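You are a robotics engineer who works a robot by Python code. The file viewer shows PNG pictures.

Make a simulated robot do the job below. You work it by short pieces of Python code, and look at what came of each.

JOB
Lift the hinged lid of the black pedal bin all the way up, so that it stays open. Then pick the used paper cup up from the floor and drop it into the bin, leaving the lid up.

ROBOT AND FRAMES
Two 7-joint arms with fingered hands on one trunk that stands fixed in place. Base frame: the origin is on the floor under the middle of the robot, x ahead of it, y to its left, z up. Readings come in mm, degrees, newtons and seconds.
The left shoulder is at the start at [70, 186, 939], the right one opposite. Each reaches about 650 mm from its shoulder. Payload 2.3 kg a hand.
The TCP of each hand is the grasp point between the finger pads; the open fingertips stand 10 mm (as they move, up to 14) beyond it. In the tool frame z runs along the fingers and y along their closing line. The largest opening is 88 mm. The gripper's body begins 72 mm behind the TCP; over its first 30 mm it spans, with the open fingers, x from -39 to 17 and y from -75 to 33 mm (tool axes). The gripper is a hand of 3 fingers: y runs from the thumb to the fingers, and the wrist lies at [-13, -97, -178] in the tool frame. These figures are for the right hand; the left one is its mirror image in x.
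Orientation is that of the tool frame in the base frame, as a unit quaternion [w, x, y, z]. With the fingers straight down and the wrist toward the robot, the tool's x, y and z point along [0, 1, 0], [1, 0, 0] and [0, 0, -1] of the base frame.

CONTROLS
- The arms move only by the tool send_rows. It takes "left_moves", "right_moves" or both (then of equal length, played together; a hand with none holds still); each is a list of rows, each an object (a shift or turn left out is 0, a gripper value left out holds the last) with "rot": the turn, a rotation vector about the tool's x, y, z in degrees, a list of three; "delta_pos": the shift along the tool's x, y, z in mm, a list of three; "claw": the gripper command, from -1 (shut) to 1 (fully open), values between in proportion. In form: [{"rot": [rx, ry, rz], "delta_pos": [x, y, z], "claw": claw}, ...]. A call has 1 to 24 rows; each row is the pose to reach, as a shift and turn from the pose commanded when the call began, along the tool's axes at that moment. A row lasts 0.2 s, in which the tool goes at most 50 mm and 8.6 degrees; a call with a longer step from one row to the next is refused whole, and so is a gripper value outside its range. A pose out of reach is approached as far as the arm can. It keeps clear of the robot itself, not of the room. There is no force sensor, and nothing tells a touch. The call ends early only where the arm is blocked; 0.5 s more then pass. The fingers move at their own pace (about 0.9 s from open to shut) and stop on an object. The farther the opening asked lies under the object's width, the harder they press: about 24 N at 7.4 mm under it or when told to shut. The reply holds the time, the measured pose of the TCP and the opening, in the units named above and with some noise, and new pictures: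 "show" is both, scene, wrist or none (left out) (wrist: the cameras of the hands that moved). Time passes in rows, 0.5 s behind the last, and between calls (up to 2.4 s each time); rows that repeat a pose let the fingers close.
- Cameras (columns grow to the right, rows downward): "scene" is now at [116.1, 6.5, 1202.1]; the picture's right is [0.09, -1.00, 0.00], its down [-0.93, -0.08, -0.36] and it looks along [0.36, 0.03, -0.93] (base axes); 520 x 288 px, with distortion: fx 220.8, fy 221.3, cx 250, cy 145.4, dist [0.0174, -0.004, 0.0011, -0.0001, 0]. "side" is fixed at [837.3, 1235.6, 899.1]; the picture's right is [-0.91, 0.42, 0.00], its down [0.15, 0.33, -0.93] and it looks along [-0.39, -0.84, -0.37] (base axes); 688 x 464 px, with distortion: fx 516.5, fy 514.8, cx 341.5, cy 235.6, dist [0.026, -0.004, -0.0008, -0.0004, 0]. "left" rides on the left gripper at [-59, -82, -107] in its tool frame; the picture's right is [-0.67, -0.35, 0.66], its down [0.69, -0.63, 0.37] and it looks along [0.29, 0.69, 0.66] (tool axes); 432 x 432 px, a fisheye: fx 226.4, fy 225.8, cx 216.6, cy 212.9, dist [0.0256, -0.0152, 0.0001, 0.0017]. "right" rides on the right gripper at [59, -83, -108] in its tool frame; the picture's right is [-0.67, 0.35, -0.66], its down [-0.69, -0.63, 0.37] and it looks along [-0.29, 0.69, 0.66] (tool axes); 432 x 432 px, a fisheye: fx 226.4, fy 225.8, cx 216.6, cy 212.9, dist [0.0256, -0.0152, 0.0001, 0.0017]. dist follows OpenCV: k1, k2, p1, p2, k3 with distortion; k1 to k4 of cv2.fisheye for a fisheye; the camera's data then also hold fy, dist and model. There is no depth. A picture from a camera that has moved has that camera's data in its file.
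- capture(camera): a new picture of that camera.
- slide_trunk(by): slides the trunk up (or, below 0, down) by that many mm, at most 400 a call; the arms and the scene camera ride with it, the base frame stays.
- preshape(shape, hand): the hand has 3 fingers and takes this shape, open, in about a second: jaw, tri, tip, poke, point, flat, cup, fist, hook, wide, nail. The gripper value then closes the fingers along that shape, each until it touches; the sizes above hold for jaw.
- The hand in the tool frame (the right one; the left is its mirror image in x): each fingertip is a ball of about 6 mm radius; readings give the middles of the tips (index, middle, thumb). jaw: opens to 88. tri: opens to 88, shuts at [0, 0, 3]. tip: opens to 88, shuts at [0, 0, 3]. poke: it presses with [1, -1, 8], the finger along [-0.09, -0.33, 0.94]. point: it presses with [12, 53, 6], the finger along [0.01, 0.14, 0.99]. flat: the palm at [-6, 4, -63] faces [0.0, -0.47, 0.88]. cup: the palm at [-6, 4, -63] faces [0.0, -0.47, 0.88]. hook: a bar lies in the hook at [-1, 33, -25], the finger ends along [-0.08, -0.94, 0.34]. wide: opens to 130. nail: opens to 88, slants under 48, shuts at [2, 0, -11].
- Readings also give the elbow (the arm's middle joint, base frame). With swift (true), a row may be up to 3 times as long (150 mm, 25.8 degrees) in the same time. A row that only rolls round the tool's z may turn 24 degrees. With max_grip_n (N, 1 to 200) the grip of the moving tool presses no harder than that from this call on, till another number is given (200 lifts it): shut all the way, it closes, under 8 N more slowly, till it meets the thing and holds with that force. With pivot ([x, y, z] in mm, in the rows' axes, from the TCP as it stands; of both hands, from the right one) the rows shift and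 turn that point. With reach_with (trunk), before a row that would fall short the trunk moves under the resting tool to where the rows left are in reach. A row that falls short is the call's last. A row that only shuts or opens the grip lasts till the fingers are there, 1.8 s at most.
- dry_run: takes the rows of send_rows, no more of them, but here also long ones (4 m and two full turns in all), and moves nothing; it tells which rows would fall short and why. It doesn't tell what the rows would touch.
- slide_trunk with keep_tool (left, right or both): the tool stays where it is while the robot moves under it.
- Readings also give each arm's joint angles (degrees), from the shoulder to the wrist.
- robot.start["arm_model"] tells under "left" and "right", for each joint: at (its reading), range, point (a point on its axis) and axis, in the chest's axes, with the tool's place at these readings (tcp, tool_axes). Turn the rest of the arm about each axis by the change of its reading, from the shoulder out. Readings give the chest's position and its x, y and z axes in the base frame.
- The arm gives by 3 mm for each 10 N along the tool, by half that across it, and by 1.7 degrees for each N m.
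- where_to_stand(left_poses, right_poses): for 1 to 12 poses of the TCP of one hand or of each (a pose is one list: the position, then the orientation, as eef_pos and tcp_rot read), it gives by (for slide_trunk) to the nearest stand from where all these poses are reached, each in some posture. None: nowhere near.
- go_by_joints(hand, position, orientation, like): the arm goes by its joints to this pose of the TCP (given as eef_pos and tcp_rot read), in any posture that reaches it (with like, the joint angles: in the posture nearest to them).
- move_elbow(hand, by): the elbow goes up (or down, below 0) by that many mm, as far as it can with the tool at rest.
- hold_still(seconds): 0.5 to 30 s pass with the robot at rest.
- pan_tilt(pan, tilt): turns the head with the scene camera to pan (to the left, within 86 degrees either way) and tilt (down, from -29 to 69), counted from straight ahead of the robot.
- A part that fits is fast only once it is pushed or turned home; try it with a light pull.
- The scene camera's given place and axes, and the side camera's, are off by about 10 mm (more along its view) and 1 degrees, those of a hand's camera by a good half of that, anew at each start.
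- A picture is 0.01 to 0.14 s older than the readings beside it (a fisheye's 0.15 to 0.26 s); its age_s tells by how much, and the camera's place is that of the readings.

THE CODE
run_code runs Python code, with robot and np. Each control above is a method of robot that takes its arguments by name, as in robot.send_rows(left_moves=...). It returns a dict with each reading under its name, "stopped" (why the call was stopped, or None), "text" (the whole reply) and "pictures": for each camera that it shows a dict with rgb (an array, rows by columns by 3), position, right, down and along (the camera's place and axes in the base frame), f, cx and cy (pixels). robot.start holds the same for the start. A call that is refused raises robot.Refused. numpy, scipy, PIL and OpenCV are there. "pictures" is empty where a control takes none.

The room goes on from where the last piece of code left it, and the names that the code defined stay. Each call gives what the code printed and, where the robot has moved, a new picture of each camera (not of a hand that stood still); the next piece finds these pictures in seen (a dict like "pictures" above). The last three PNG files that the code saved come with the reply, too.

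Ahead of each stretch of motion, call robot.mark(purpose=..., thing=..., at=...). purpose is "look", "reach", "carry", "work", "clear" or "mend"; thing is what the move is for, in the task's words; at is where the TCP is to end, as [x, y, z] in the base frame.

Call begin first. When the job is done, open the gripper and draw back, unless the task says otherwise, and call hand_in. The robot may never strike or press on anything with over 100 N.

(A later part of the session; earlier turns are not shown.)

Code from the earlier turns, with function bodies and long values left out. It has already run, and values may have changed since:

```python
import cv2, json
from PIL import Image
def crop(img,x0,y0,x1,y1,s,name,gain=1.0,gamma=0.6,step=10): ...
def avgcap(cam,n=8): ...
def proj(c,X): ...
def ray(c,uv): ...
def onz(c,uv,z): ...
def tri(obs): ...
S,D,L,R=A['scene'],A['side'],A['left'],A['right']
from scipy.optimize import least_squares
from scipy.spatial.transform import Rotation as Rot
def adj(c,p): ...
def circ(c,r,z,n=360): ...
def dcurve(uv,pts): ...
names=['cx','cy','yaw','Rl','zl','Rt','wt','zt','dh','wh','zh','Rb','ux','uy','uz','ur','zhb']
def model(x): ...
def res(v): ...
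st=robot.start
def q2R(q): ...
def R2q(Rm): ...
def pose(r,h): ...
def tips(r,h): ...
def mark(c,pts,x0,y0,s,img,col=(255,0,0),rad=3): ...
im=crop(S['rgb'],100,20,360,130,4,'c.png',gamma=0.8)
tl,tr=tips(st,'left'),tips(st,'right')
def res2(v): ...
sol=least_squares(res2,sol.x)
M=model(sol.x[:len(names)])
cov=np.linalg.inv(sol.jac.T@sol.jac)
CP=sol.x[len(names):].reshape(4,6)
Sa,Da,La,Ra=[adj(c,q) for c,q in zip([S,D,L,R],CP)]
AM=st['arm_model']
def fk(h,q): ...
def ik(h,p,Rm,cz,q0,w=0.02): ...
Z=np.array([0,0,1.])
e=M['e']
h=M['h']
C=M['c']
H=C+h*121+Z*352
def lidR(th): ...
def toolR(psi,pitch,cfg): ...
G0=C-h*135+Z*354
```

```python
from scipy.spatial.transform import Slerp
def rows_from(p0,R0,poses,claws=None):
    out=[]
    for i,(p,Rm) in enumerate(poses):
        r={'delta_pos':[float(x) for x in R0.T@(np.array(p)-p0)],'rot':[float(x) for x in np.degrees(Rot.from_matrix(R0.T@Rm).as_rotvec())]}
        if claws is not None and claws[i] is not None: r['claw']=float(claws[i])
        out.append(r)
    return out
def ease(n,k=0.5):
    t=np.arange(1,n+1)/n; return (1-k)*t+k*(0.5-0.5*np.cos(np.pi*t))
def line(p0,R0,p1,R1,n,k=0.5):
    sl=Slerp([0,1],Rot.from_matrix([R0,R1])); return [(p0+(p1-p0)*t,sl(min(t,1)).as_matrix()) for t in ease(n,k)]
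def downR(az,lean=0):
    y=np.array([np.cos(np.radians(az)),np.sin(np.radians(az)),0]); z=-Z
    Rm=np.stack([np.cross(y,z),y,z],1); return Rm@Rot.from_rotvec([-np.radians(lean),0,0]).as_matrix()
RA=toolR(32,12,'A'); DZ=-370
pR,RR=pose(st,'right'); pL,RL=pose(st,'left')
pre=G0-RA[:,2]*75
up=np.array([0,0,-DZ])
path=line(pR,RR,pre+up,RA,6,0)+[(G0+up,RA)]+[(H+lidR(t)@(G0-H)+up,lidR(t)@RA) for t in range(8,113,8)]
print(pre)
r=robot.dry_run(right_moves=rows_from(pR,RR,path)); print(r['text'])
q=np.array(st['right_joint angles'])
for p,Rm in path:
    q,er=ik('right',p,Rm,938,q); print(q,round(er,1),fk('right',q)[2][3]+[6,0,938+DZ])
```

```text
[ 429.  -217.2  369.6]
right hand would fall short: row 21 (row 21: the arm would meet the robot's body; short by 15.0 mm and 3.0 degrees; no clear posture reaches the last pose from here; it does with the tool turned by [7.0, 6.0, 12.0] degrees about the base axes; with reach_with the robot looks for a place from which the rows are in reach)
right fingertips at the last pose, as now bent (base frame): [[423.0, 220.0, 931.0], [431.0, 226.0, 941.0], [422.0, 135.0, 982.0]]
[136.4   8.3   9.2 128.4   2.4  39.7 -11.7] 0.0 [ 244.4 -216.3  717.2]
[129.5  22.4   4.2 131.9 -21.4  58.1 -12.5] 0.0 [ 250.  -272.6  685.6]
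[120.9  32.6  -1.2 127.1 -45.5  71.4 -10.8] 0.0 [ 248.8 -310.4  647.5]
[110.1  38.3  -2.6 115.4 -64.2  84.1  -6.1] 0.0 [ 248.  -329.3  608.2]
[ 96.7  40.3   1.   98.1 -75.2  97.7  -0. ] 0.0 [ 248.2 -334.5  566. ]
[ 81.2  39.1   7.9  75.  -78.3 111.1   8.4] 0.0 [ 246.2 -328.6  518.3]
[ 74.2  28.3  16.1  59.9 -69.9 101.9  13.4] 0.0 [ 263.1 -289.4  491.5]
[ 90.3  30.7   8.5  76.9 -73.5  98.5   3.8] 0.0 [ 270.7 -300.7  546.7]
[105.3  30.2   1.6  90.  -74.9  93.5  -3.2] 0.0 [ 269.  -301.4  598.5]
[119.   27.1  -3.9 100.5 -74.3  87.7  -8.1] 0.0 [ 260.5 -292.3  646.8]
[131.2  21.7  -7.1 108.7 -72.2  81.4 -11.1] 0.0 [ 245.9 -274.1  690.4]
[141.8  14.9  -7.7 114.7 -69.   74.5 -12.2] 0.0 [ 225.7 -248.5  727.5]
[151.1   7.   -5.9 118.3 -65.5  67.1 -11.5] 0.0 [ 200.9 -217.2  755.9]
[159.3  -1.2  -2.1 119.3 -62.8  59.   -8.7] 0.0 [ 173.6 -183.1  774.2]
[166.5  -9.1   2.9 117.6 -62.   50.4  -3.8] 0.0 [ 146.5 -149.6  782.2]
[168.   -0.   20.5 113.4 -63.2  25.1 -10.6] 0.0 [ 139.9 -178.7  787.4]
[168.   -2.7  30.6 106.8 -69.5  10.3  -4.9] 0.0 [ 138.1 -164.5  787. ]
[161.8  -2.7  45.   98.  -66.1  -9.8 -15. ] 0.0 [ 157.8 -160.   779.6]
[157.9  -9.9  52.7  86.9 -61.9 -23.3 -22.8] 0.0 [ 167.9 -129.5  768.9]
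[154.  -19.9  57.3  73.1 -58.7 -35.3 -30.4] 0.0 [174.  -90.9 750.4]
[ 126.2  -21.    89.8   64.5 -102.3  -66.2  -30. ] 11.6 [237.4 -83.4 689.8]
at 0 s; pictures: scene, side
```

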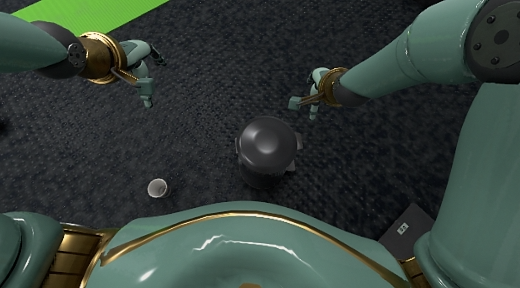

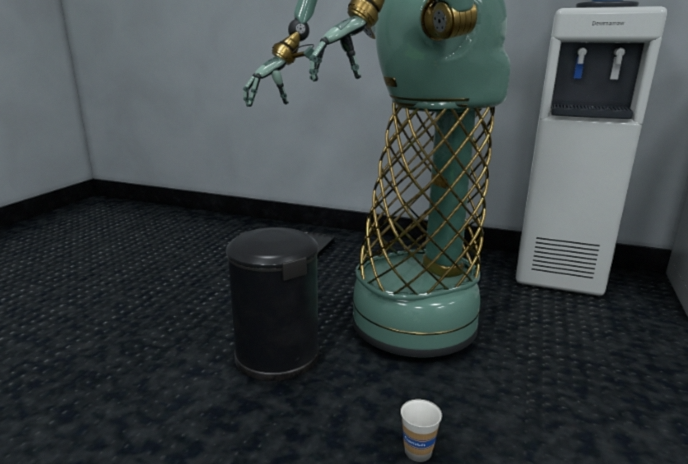

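```python
DZ=-390; up=np.array([0,0,-DZ])
RA=toolR(32,9,'A')
pre=G0-RA[:,2]*70
CUP=np.array([M['ux'],M['uy'],0])
RLc=downR(45); hov=CUP+[0,-10,255]
def arcpose(t,G=G0):
    pit=np.interp(t,[0,30,100],[9,3,-8]); deep=np.interp(t,[0,8,30],[0,0,12])
    return H+lidR(t)@(G+h*deep-H), lidR(t)@toolR(32,pit,'A')
pathR=line(pR,RR,pre+up,RA,6,0)+[(G0+up,RA)]+[(arcpose(t)[0]+up,arcpose(t)[1]) for t in range(8,113,8)]
pathL=line(pL,RL,hov+up,RLc,6,0); pathL+= [pathL[-1]]*(len(pathR)-6)
r=robot.dry_run(right_moves=rows_from(pR,RR,pathR),left_moves=rows_from(pL,RL,pathL)); print(r['text'])
q=np.array(st['right_joint angles'])
for p,Rm in pathR:
    q,er=ik('right',p,Rm,938,q); print(q,round(er,1),fk('right',q)[2][3]+[6,0,938+DZ])
q=np.array(st['left_joint angles'])
for p,Rm in pathL[:6]+[(CUP+[0,0,85]+up,RLc)]:
    q,er=ik('left',p,Rm,938,q); print(q,round(er,1),fk('left',q)[2][3]+[6,0,938+DZ])
for nm,X in [('tip',[0,0,10]),('cam',[59,-83,-108]),('wrist',[-13,-97,-178])]:
    for p in [pre,G0]:
        w=p+RA@X; print(nm,w,round(np.linalg.norm((w-C)[:2])))
```

```text
every row is in reach
left fingertips at the last pose, as now bent (base frame): [[320.0, 484.0, 644.0], [311.0, 494.0, 643.0], [247.0, 417.0, 645.0]]
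right fingertips at the last pose, as now bent (base frame): [[409.0, 218.0, 948.0], [416.0, 224.0, 958.0], [437.0, 129.0, 982.0]]
[136.8   8.4   9.3 128.7   2.3  40.1 -11.5] 0.0 [ 243.3 -216.6  698.4]
[130.1  22.5   4.2 132.4 -21.5  58.9 -12.2] 0.0 [ 248.5 -273.   667.5]
[121.7  32.6  -1.2 127.7 -45.6  72.6 -10.6] 0.0 [ 247.6 -310.6  629.8]
[110.9  38.3  -2.4 116.  -64.1  85.5  -6.1] 0.0 [ 247.3 -329.3  590.9]
[ 97.8  40.3   1.4  98.8 -75.   99.1  -0.1] 0.0 [ 248.4 -334.3  549.5]
[ 82.8  39.    8.4  76.2 -78.1 112.5   8.2] 0.0 [ 247.9 -328.   503.2]
[ 77.1  29.1  16.2  63.3 -70.2 103.9  12.4] 0.0 [ 265.4 -292.2  481.7]
[ 91.   31.2   9.7  76.8 -73.8 101.5   4.2] 0.0 [ 270.2 -302.   529.3]
[104.   30.8   4.1  88.1 -75.8  97.6  -2.9] 0.0 [ 269.1 -302.4  574.2]
[115.8  28.3  -0.2  97.1 -76.2  93.   -8.2] 0.0 [ 263.1 -295.4  615.4]
[126.4  24.3  -2.9 104.2 -75.4  87.9 -11.8] 0.0 [ 252.8 -282.2  653.2]
[136.2  19.2  -4.3 109.4 -74.   82.2 -13.2] 0.0 [ 237.4 -263.8  687.9]
[144.7  13.2  -3.8 112.7 -72.   76.1 -13.1] 0.0 [ 218.7 -240.4  716.7]
[152.1   6.5  -1.7 114.1 -70.3  69.8 -11.5] 0.0 [ 198.1 -213.5  738.4]
[158.4  -0.4   1.4 113.4 -69.3  63.3  -8.2] 0.0 [ 177.1 -184.8  752.4]
[163.5  -7.3   5.2 110.7 -70.   56.8  -3.2] 0.0 [ 157.6 -155.6  759. ]
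[167.5 -14.3   8.9 106.  -72.8  50.9   3.8] 0.0 [ 141.2 -127.   758.9]
[168.  -13.4  19.   99.5 -83.8  37.3  11.2] 0.0 [ 138.5 -126.7  759.7]
[168.  -18.5  24.   91.  -97.9  31.4  26. ] 0.0 [ 136.4 -105.5  753.2]
[ 164.4  -21.    32.4   80.5 -128.9   25.1   52.9] 0.0 [146.4 -93.4 744.4]
[ 158.4  -21.    41.8   74.1 -162.    23.    76.9] 13.6 [163.9 -90.6 735.5]
[164.8  10.3 -16.7 135.8 -15.9   9.6   3.5] 0.0 [151.2 232.4 758.8]
[159.1  14.5 -24.9 137.4 -15.8  18.8   2.2] 0.0 [169.1 251.6 745.7]
[152.9  21.1 -31.4 136.  -16.   26.3   1.3] 0.0 [184.1 278.7 725.9]
[147.1  29.1 -35.9 131.7 -16.1  31.3   1.3] 0.0 [192.2 308.3 700.8]
[141.6  37.6 -38.2 124.8 -15.8  33.4   2.2] 0.0 [193.  336.  672.6]
[135.9  46.1 -38.1 115.6 -14.9  33.    3.6] 0.0 [187.9 359.9 642.6]
[ 68.5  42.2  -2.5  71.9 -16.7  36.7  27.9] 0.0 [220.9 339.7 465.5]
tip [ 439.5 -207.8  363.4] 174
tip [ 491.1 -161.8  352.4] 130
cam [ 303.6 -250.   299.9] 266
cam [ 355.2 -204.   288.9] 199
wrist [ 298.3 -351.2  297. ] 355
wrist [ 349.9 -305.2  286. ] 292
at 0 s; pictures: scene, side
```

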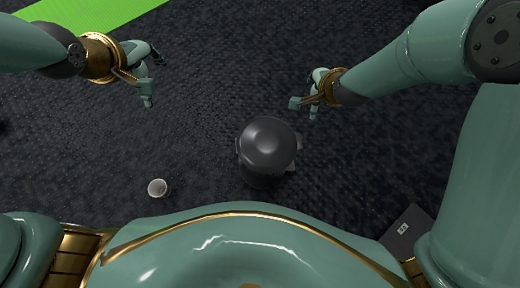

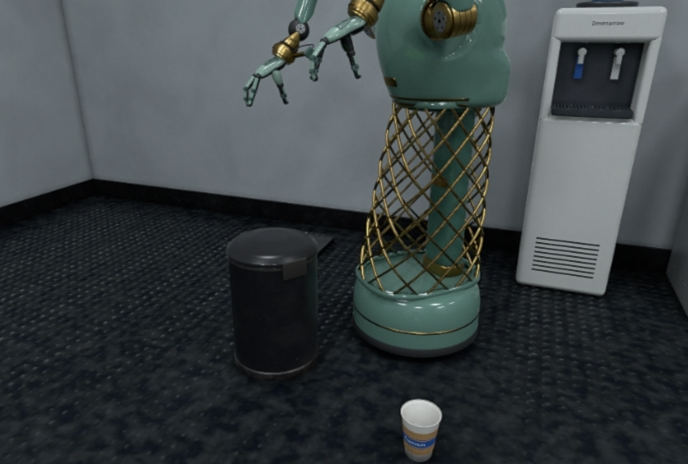

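```python
def claw(w,full=88): return 2*w/full-1
n=14
pr=line(pR,RR,pre+up,RA,n,0.4); pl=line(pL,RL,hov+up,RLc,n,0.4)
cl=[claw(88+(32-88)*min(1,(i+1)/9)) for i in range(n)]
robot.mark(purpose='reach',thing='lid of the black pedal bin',at=[float(x) for x in pre])
r=robot.send_rows(right_moves=rows_from(pR,RR,pr,cl),left_moves=rows_from(pL,RL,pl))
print(r['text'])
ok=r['stopped'] is None and np.linalg.norm(pose(r,'right')[0]-(pre+up))<6 and np.linalg.norm(pose(r,'left')[0]-(hov+up))<6
if ok:
    r=robot.slide_trunk(by=DZ); print(r['text'])
```

```text
time: 3.9
left_eef_pos: [281.0, 453.7, 644.7]
left_tcp_rot: [-0.003, 0.381, 0.925, 0.002]
left_gripper_width: 87.6
left_shape: jaw
left_fingertips: [[-5.0, 49.0, 1.9], [8.4, 50.2, 2.9], [0.2, -50.3, 1.4]]
left_joint angles: [134.8, 45.4, -38.1, 116.7, -15.3, 34.9, 5.1]
left_elbow: [191.3, 359.8, 1030.8]
right_eef_pos: [431.2, -215.3, 753.0]
right_tcp_rot: [0.267, 0.31, 0.692, 0.594]
right_gripper_width: 29.8
right_shape: jaw
right_fingertips: [[4.9, 21.7, 3.1], [-8.3, 22.1, 3.6], [0.3, -22.2, 2.4]]
right_joint angles: [79.1, 45.9, 20.8, 74.9, -88.0, 105.5, 7.5]
right_elbow: [226.3, -342.4, 888.1]
left joints allow a turn about the tool's z of: [30.0, -160.0]
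right joints allow a turn about the tool's z of: [330.0, -210.0]
trunk travel left (down, up): [-497.0, 343.0]
chest position: [3.4, 1.0, 939.5]
chest axes: [[1.0, 0.0, -0.0039], [0.0, 1.0, -0.0005], [0.0039, 0.0005, 1.0]]
head pan, tilt: [5.1, 68.8]
time: 9.2
left_eef_pos: [282.4, 451.8, 256.7]
left_tcp_rot: [-0.003, 0.381, 0.925, 0.002]
left_gripper_width: 87.6
left_shape: jaw
left_fingertips: [[-5.0, 49.0, 1.9], [8.4, 50.2, 2.9], [0.2, -50.3, 1.4]]
left_joint angles: [134.5, 45.4, -37.6, 116.4, -14.9, 34.6, 4.9]
left_elbow: [191.3, 357.4, 641.3]
right_eef_pos: [431.5, -215.0, 365.2]
right_tcp_rot: [0.267, 0.31, 0.693, 0.594]
right_gripper_width: 29.8
right_shape: jaw
right_fingertips: [[4.9, 21.7, 3.1], [-8.3, 22.1, 3.6], [0.3, -22.2, 2.4]]
right_joint angles: [78.8, 45.6, 20.8, 74.3, -87.6, 105.6, 7.8]
right_elbow: [225.8, -344.1, 498.5]
trunk travel left (down, up): [-107.0, 733.0]
chest position: [2.0, 0.5, 551.6]
chest axes: [[1.0, 0.0, -0.0038], [0.0, 1.0, -0.0005], [0.0038, 0.0005, 1.0]]
head pan, tilt: [5.1, 68.8]
at 9 s; pictures: scene, right, left, side
```

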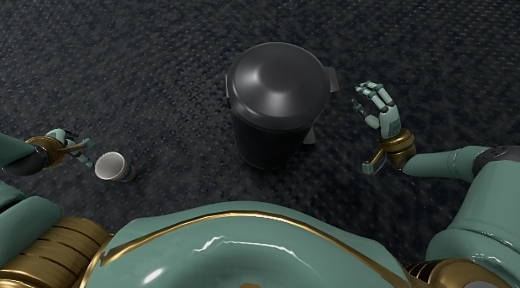

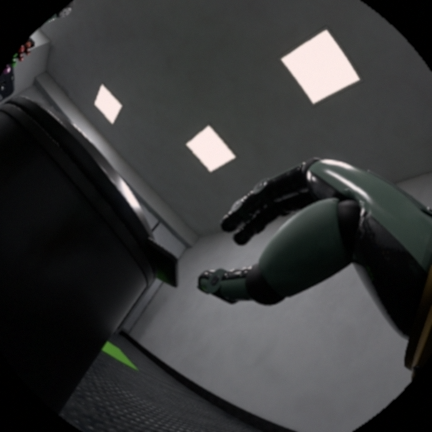

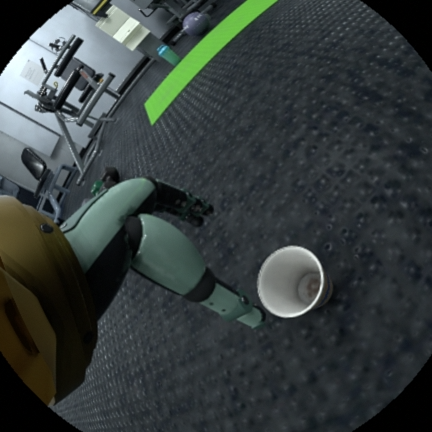

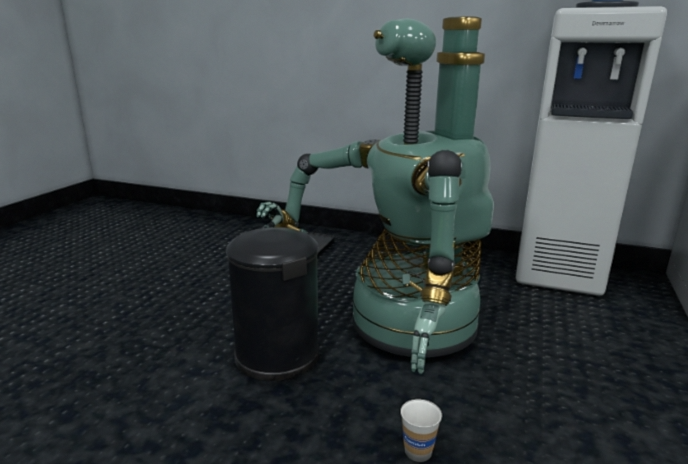

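```python
r1=r
B={c:avgcap(c) for c in ['scene','side','left','right']}
# carry the mount corrections over to the new camera poses
def frame(c): return np.stack([c['right'],c['down'],c['along']],1)
def carry(c0,p,c1):
    T=frame(c1)@frame(c0).T
    return adj(c1,np.r_[T@p[:3],T@p[3:]])
Sb=carry(S,CP[0],B['scene']); Db=carry(D,CP[1],B['side']); Lb=carry(L,CP[2],B['left']); Rb=carry(R,CP[3],B['right'])
def overlay(c,box,s,name,gain=1.5,gamma=0.55,extra=None):
    im=crop(c['rgb'],*box,s,name,gain=gain,gamma=gamma)
    mark(c,[M['tf'],M['tn'],M['hf'],M['hn']],box[0],box[1],s,im)
    mark(c,circ(M['c'],M['Rl'],M['zl'],60),box[0],box[1],s,im,(0,255,0),1)
    if extra is not None: mark(c,extra,box[0],box[1],s,im,(0,200,255))
    Image.fromarray(im).save(name)
overlay(Rb,(110,190,260,320),7,'a.png',gain=2.5,extra=tips(r1,'right'))
overlay(Sb,(215,30,400,150),6,'b.png',extra=tips(r1,'right'))
overlay(Rb,(0,80,260,432),3,'c.png',gain=2.5)
```

```text
at 9 s; pictures: a.png, b.png, c.png
```

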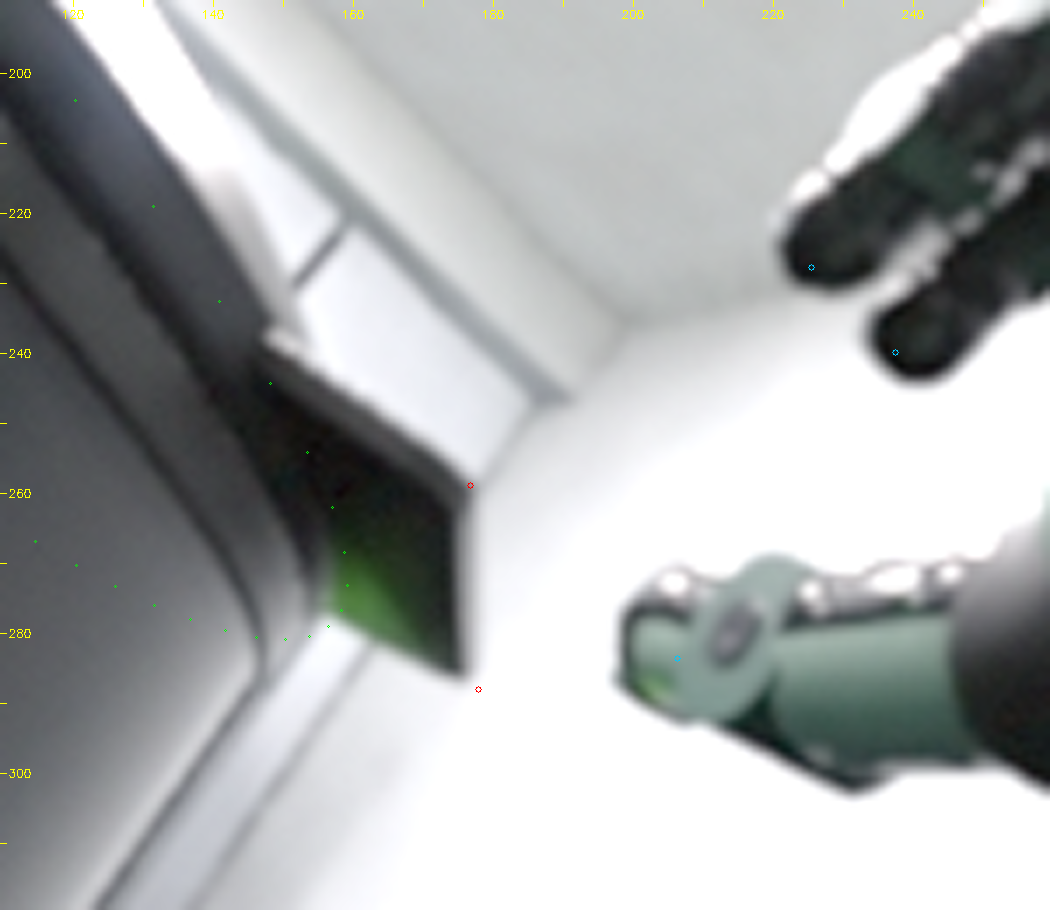

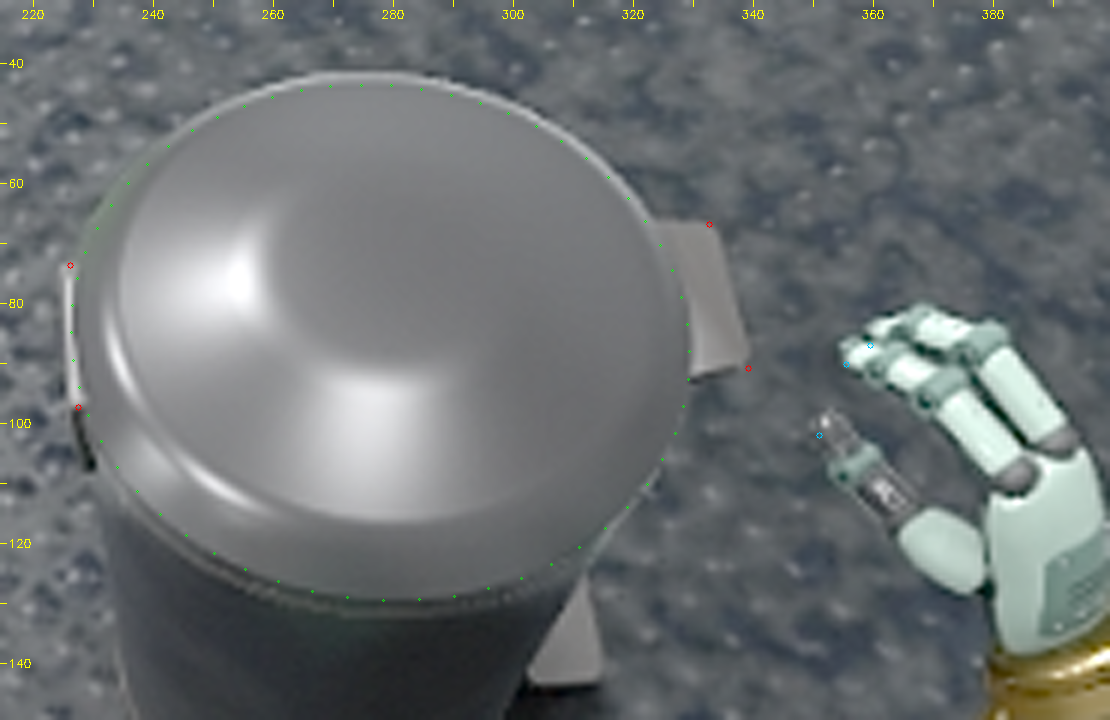

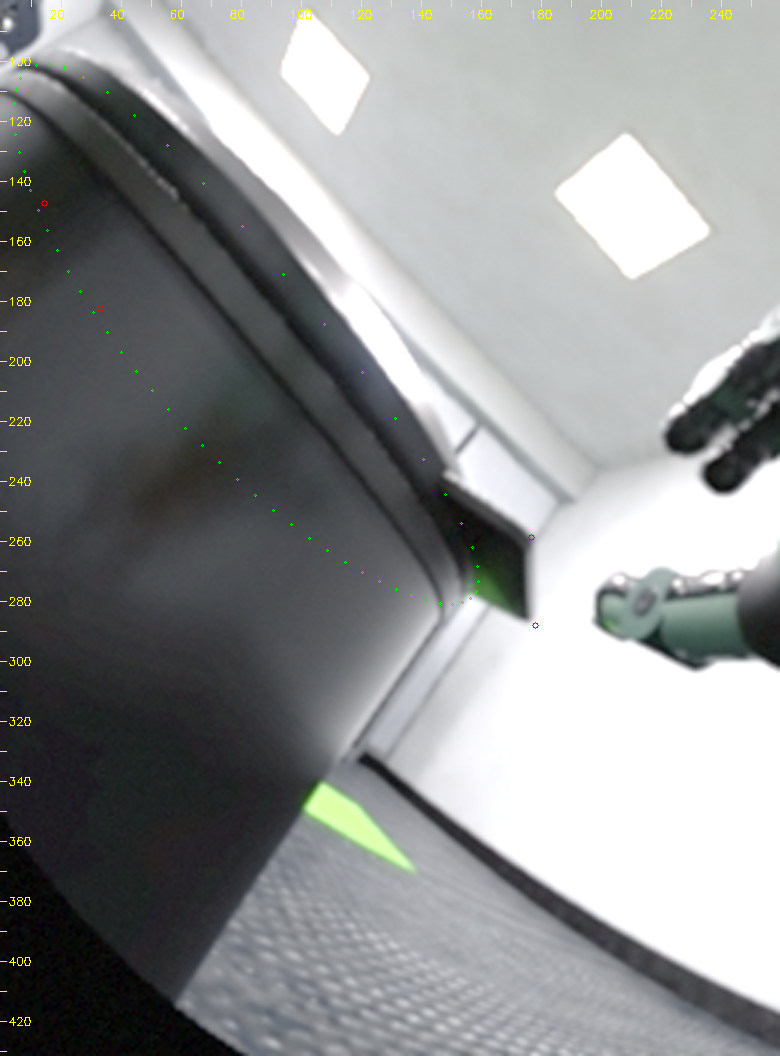

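```python
def polar_edge(img,cen,r0,r1,n=36,sign=-1):
    from scipy.ndimage import map_coordinates, gaussian_filter
    g=gaussian_filter(img.mean(2),0.6); out=[]
    for a in np.linspace(0,2*np.pi,n,endpoint=False):
        rr=np.arange(r0,r1,0.1); v=map_coordinates(g,[cen[1]+rr*np.sin(a),cen[0]+rr*np.cos(a)],order=3)
        i=np.argmax(sign*np.gradient(v)); out.append((cen[0]+rr[i]*np.cos(a),cen[1]+rr[i]*np.sin(a)))
    return np.array(out)
rimL=polar_edge(B['left']['rgb'],(291,282),27,42)
rimS=polar_edge(B['scene']['rgb'],(110,166),9,19,24)
rimD=polar_edge(B['side']['rgb'],(420.8,412.5),12,24,24)[12:]
t1r=tips(r1,'right')
def cams2(p): return [carry(c0,q,B[k]) for c0,q,k in zip([S,D,L,R],p,['scene','side','left','right'])]
def res3(v):
    m=model(v[:len(names)]); p=v[len(names):len(names)+24].reshape(4,6); tk=v[-1]
    s,d,l,r=cams2(p); o=list(res2(v[:-1]))
    for c,X,uv,sg in [(r,m['tn'],(177.7,258.7),1),(r,m['tn']-Z*tk,(175,261.7),1),(r,m['tf']-Z*tk,(175.5,286.7),1),(s,m['tf'],(333.5,66.3),.7),(s,m['tn'],(339.5,90.7),.7),
        (r,t1r[0],(227,225),1.5),(r,t1r[1],(240.5,237.5),1.5),(r,t1r[2],(206,281),2.5),(s,t1r[0],(357.3,88.3),1),(s,t1r[2],(352,100),1),(s,m['hf'],(224.8,73.5),1),(s,m['hn'],(226.5,97.5),1)]:
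        o+=list((proj(c,X)[0]-uv)/sg)
    cr=circ([m['ux'],m['uy']],m['ur'],m['uz'])
    o+=list(dcurve(proj(l,cr),rimL)/1.2)+list(dcurve(proj(s,cr),rimS)/1.2)
    return np.array(o)
sol3=least_squares(res3,np.r_[sol.x,4],loss='soft_l1')
M=model(sol3.x[:len(names)]); cov=np.linalg.inv(sol3.jac.T@sol3.jac)
print([(n,float(round(sol3.x[i],1)),float(round(np.sqrt(cov[i,i]),1))) for i,n in enumerate(names)],sol3.x[-1])
CP=sol3.x[len(names):-1].reshape(4,6); print(CP); print(sol3.fun[-84:])
Sb,Db,Lb,Rb=cams2(CP)
im=crop(Lb['rgb'],240,230,350,335,8,'a.png',gamma=0.8); mark(Lb,circ([M['ux'],M['uy']],M['ur'],M['uz'],40),240,230,8,im,(255,0,0),2); mark(Lb,circ([M['ux'],M['uy']],30,0,40),240,230,8,im,(0,255,0),1); Image.fromarray(im).save('a.png')
im=crop(Rb['rgb'],0,80,200,340,4,'b.png',gain=2.5,gamma=.55)
for rr,zz,col in [(125,349,(255,0,0)),(123,339,(0,255,0)),(120,150,(0,200,255)),(120,250,(0,200,255))]: mark(Rb,circ(M['c'],rr,zz,90),0,80,4,im,col,1)
Image.fromarray(im).save('b.png')
```

```text
Traceback (most recent call last):
  File "code12", line 16, in res3
    s,d,l,r=cams2(p); o=list(res2(v[:-1]))
                             ~~~~^^^^^^^^
  File "code6", line 6, in res2
    o=list(res(v))
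           ~~~^^^
  File "code4", line 38, in res
    for c,pts in [(s,lidS),(r,lidR),(l,lidL),(d,lidD)]: o+=list(dcurve(proj(c,lid),pts)/0.7)
                                                                ~~~~~~^^^^^^^^^^^^^^^^^
  File "code4", line 14, in dcurve
    for p in np.array(pts,float):
             ~~~~~~~~^^^^^^^^^^^
TypeError: float() argument must be a string or a real number, not 'function'
at 9 s; pictures: none, as the robot has not moved
```

```python
def lidRot(th): return Rot.from_rotvec(-e*np.radians(th)).as_matrix()
lidR=[(70,199.5),(100,207.5),(120,225),(130,250),(118,298.5),(100,314),(75,318.5),(50,313),(30,298),(18,276),(15,255)]
sol3=least_squares(res3,np.r_[sol.x,4],loss='soft_l1')
M=model(sol3.x[:len(names)]); cov=np.linalg.inv(sol3.jac.T@sol3.jac)
print([(n,float(round(sol3.x[i],1)),float(round(np.sqrt(cov[i,i]),1))) for i,n in enumerate(names)],sol3.x[-1])
CP=sol3.x[len(names):-1].reshape(4,6); print(CP); print(sol3.fun[-84:])
Sb,Db,Lb,Rb=cams2(CP)
im=crop(Lb['rgb'],240,230,350,335,8,'a.png',gamma=0.8); mark(Lb,circ([M['ux'],M['uy']],M['ur'],M['uz'],40),240,230,8,im,(255,0,0),2); mark(Lb,circ([M['ux'],M['uy']],30,0,40),240,230,8,im,(0,255,0),1); Image.fromarray(im).save('a.png')
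im=crop(Rb['rgb'],0,80,200,340,4,'b.png',gain=2.5,gamma=.55)
for rr,zz,col in [(125,349,(255,0,0)),(123,339,(0,255,0)),(120,150,(0,200,255)),(120,250,(0,200,255))]: mark(Rb,circ(M['c'],rr,zz,90),0,80,4,im,col,1)
Image.fromarray(im).save('b.png')
```

```text
[('cx', 459.1, 1.3), ('cy', -34.4, 1.5), ('yaw', 9.8, 0.3), ('Rl', 125.8, 0.6), ('zl', 353.6, 1.5), ('Rt', 144.7, 1.3), ('wt', 35.4, 0.8), ('zt', 355.0, 1.2), ('dh', 124.2, 1.1), ('wh', 34.3, 0.6), ('zh', 358.3, 1.6), ('Rb', 124.7, 1.9), ('ux', 281.6, 2.4), ('uy', 468.1, 2.2), ('uz', 111.7, 1.9), ('ur', 45.9, 0.5), ('zhb', 310.6, 2.2)] 2.689500234725597
[[  5.5  -0.  -15.6  -0.2  -0.2  -0.4]
 [  0.5   4.5   7.2   0.2   0.3   0.2]
 [ -8.2  -6.9  11.3   0.1  -0.2  -0.5]
 [  0.4   1.1  -7.9   0.4   0.6   0.2]]
[-0.8 -0.3 -0.1 -0.4  1.1  3.  -0.7  0.3  0.2 -0.4 -0.2  0.8 -1.4  0.5
  0.8  0.1 -0.8  0.5 -0.1  0.8  0.4  0.2  0.1  0.1  0.1 -0.1 -0.  -0.1
 -0.1 -0.  -0.1 -0.1 -0.1 -0.2 -0.  -0.2 -0.1 -0.3  0.1 -0.1 -0.1 -0.3
  0.3 -0.   0.   0.1  0.1 -0.  -0.2 -0.2 -0.2  0.1 -0.4 -0.2 -0.1 -0.1
 -0.1  0.1 -0.1 -0.2  0.   0.2  0.1  0.   0.   0.1  0.2  0.1 -0.   0.1
  0.  -0.  -0.   0.1  0.   0.2  0.2 -0.  -0.   0.  -0.2 -0.2  0.  -0. ]
at 9 s; pictures: a.png, b.png
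```

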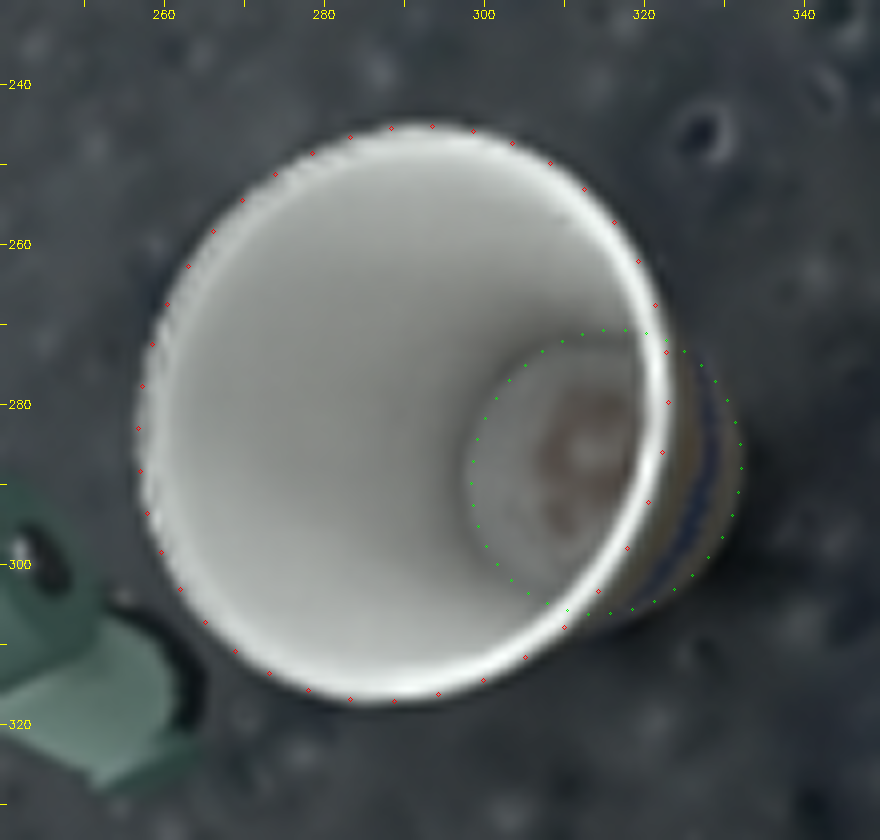

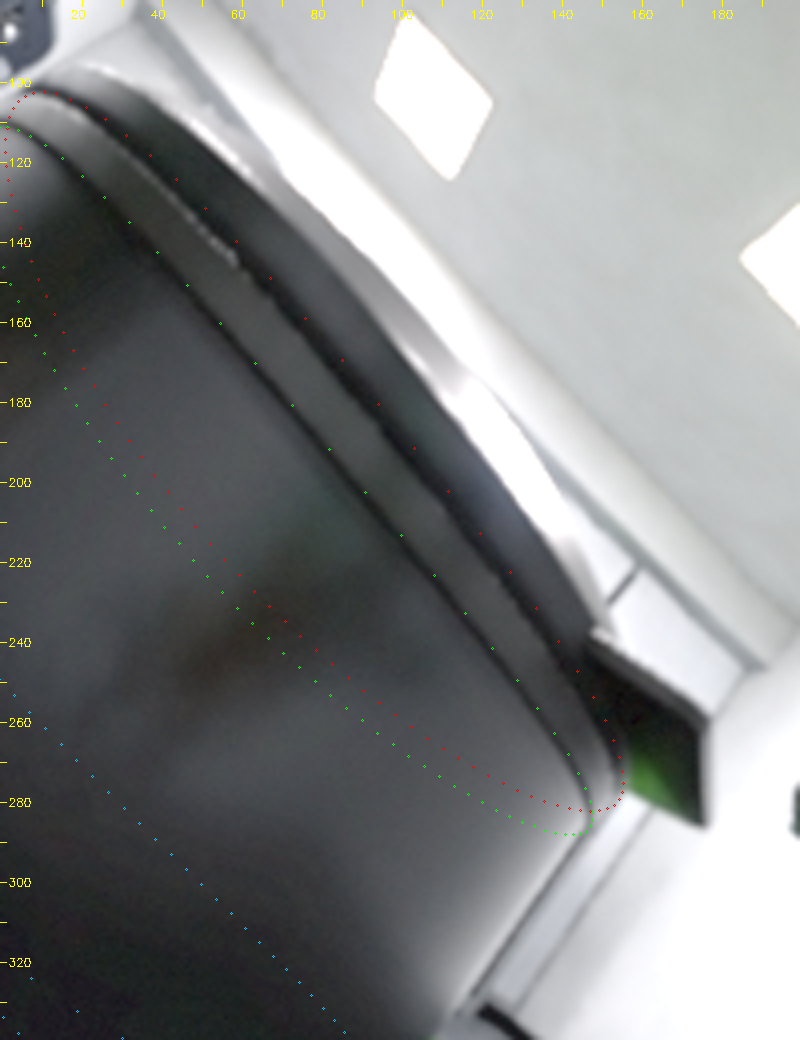

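```python
e=M['e']; h=M['h']; C=M['c']; H=C+h*122+Z*350
G0=C-h*133.5+Z*353
def arcpose(t):
    pit=np.interp(t,[0,30,100],[9,3,-6])
    return H+lidRot(t)@(G0-H), lidRot(t)@toolR(32,pit,'A')
p0,R0=pose(r1,'right')
ins=line(p0,R0,G0,RA,5,0.6)
robot.mark(purpose='reach',thing='lid of the black pedal bin',at=[float(x) for x in G0])
r=robot.send_rows(right_moves=rows_from(p0,R0,ins),show='wrist'); r2=r
print(r['text']); print(G0, (tips(r,'right')-C)@np.stack([e,-h,Z],1))
c=carry(R,CP[3],robot.capture(camera='right')['pictures']['right']); overlay(c,(130,150,300,320),6,'a.png',gain=1.8,extra=tips(r,'right'))
c=carry(S,CP[0],robot.capture(camera='scene')['pictures']['scene']); overlay(c,(280,40,390,130),8,'b.png',extra=tips(r,'right'))
```

```text
time: 10.8
left_eef_pos: [282.5, 451.9, 256.3]
left_tcp_rot: [-0.003, 0.381, 0.925, 0.002]
left_gripper_width: 87.6
left_shape: jaw
left_fingertips: [[-5.0, 49.0, 1.9], [8.4, 50.2, 2.9], [0.2, -50.3, 1.4]]
left_joint angles: [135.0, 45.2, -37.9, 116.6, -15.0, 34.5, 5.0]
left_elbow: [188.7, 358.4, 644.7]
right_eef_pos: [480.5, -166.1, 352.6]
right_tcp_rot: [0.266, 0.315, 0.694, 0.59]
right_gripper_width: 29.8
right_shape: jaw
right_fingertips: [[4.9, 21.7, 3.1], [-8.3, 22.1, 3.6], [0.3, -22.2, 2.4]]
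right_joint angles: [73.8, 34.8, 28.9, 63.3, -80.9, 97.6, 10.1]
right_elbow: [251.7, -308.1, 475.9]
right joints allow a turn about the tool's z of: [170.0, -180.0]
trunk travel left (down, up): [-107.0, 733.0]
chest position: [1.9, -0.1, 549.6]
chest axes: [[1.0, 0.0, -0.0041], [0.0, 1.0, -0.0009], [0.0041, 0.0009, 1.0]]
head pan, tilt: [5.1, 68.8]
[ 481.7 -165.9  353. ] [[  1.8 125.9 373.5]
 [  9.2 136.8 373.8]
 [ -2.5 133.8 330.3]]
at 11 s; pictures: scene, right, side, a.png, b.png
```

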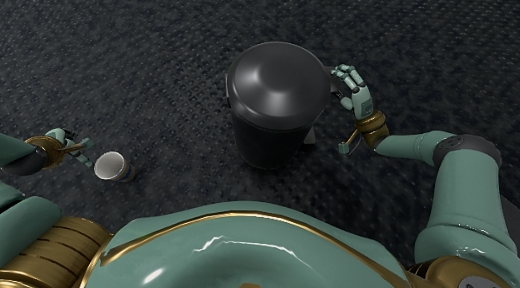

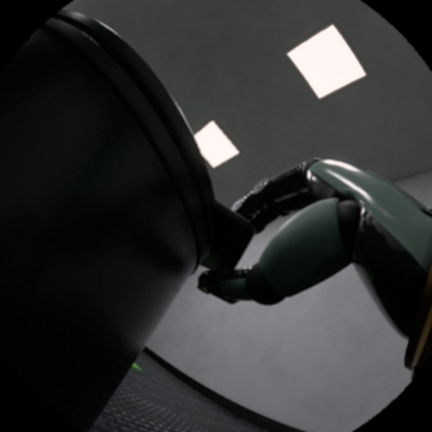

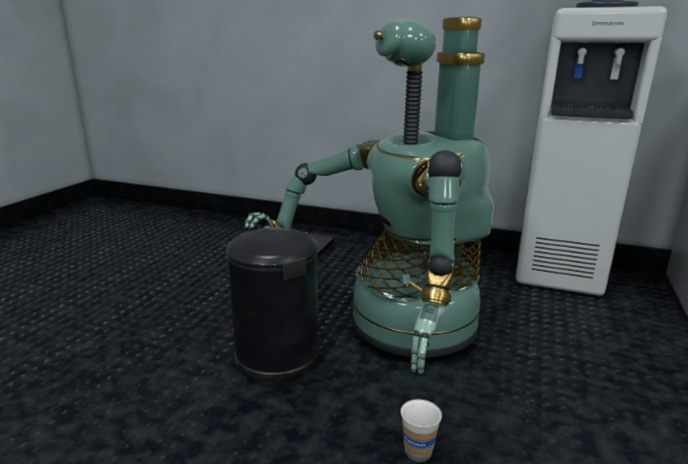

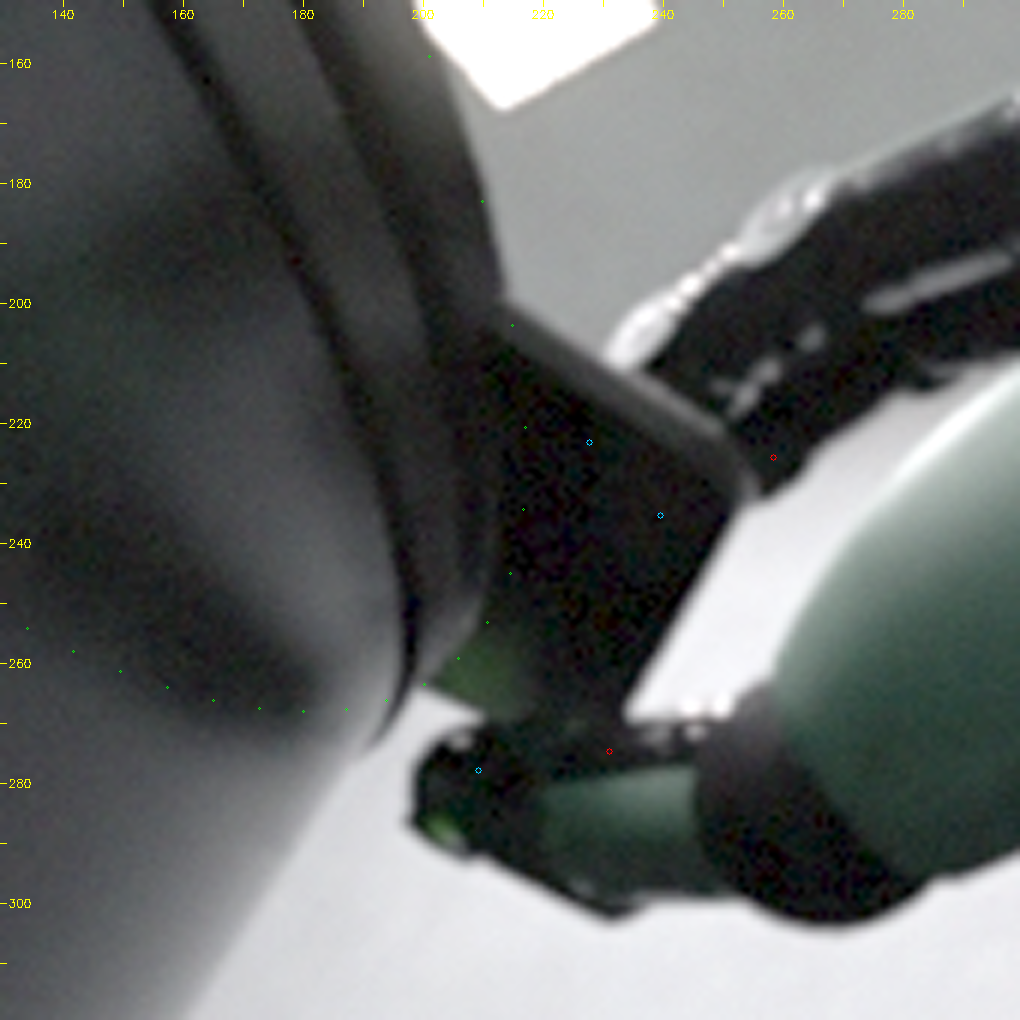

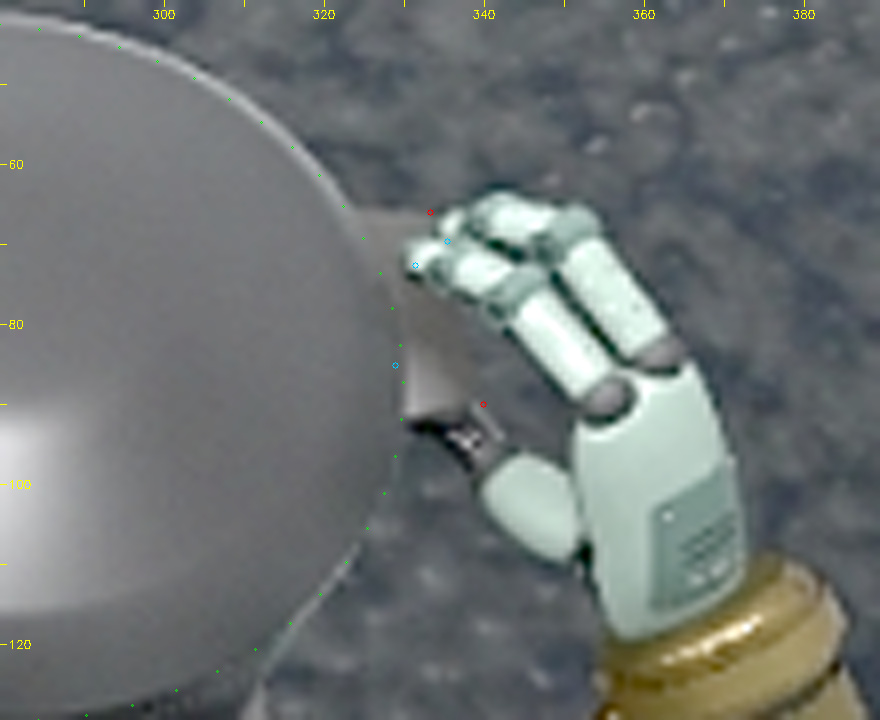

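```python
p0,R0=pose(r2,'right')
ts=[2,4,7,11,16,22,28,34,40,46,51,55]
path=[arcpose(t) for t in ts]
robot.mark(purpose='work',thing='lid of the black pedal bin',at=[float(x) for x in path[-1][0]])
r=robot.send_rows(right_moves=rows_from(p0,R0,path)); r3=r
print(r['text']); print(path[-1][0])
def cap(k,n=3):
    i=['scene','side','left','right'].index(k); return carry([S,D,L,R][i],CP[i],avgcap(k,n))
def lidpts(t,X): return H+(np.atleast_2d(X)-H)@lidRot(t).T
def ovl(c,box,s,name,t,gain=1.5,gamma=0.55,extra=None):
    im=crop(c['rgb'],*box,s,name,gain=gain,gamma=gamma)
    mark(c,lidpts(t,[M['tf'],M['tn']]),box[0],box[1],s,im); mark(c,[M['hf'],M['hn'],M['hfb'],M['hnb']],box[0],box[1],s,im)
    mark(c,lidpts(t,circ(C,M['Rl'],M['zl'],60)),box[0],box[1],s,im,(0,255,0),2)
    mark(c,circ(C,123,346,60),box[0],box[1],s,im,(255,0,255),1); mark(c,circ(C,M['Rb'],0,60),box[0],box[1],s,im,(255,0,255),1)
    if extra is not None: mark(c,extra,box[0],box[1],s,im,(0,200,255))
    Image.fromarray(im).save(name)
ovl(cap('right'),(100,130,300,330),5,'a.png',51.5,gain=1.8,extra=tips(r,'right'))
ovl(cap('scene'),(180,0,380,180),5,'b.png',51.5,extra=tips(r,'right'))
ovl(cap('side'),(200,130,360,390),4,'c.png',51.5,extra=tips(r,'right'))
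```

```text
time: 14.4
left_eef_pos: [281.6, 452.9, 256.1]
left_tcp_rot: [-0.003, 0.381, 0.925, 0.002]
left_gripper_width: 87.6
left_shape: jaw
left_fingertips: [[-5.0, 49.0, 1.9], [8.4, 50.2, 2.9], [0.2, -50.3, 1.4]]
left_joint angles: [135.1, 45.1, -38.0, 116.7, -15.0, 34.4, 5.0]
left_elbow: [188.7, 358.4, 644.7]
right_eef_pos: [462.5, -57.5, 560.7]
right_tcp_rot: [0.44, 0.07, 0.842, 0.304]
right_gripper_width: 33.6
right_shape: jaw
right_fingertips: [[4.9, 21.7, 3.1], [-8.3, 22.1, 3.6], [-0.3, -23.1, 1.8]]
right_joint angles: [150.7, 31.6, 15.6, 114.1, -83.3, 45.1, -16.8]
right_elbow: [184.3, -301.2, 709.6]
right joints allow a turn about the tool's z of: [360.0, -140.0]
trunk travel left (down, up): [-107.0, 733.0]
chest position: [2.3, 0.4, 549.4]
chest axes: [[1.0, 0.0, -0.0039], [0.0, 1.0, -0.0013], [0.0039, 0.0013, 1.0]]
head pan, tilt: [5.1, 68.8]
[462.8 -56.1 561. ]
at 14 s; pictures: scene, right, side, a.png, b.png, c.png
```

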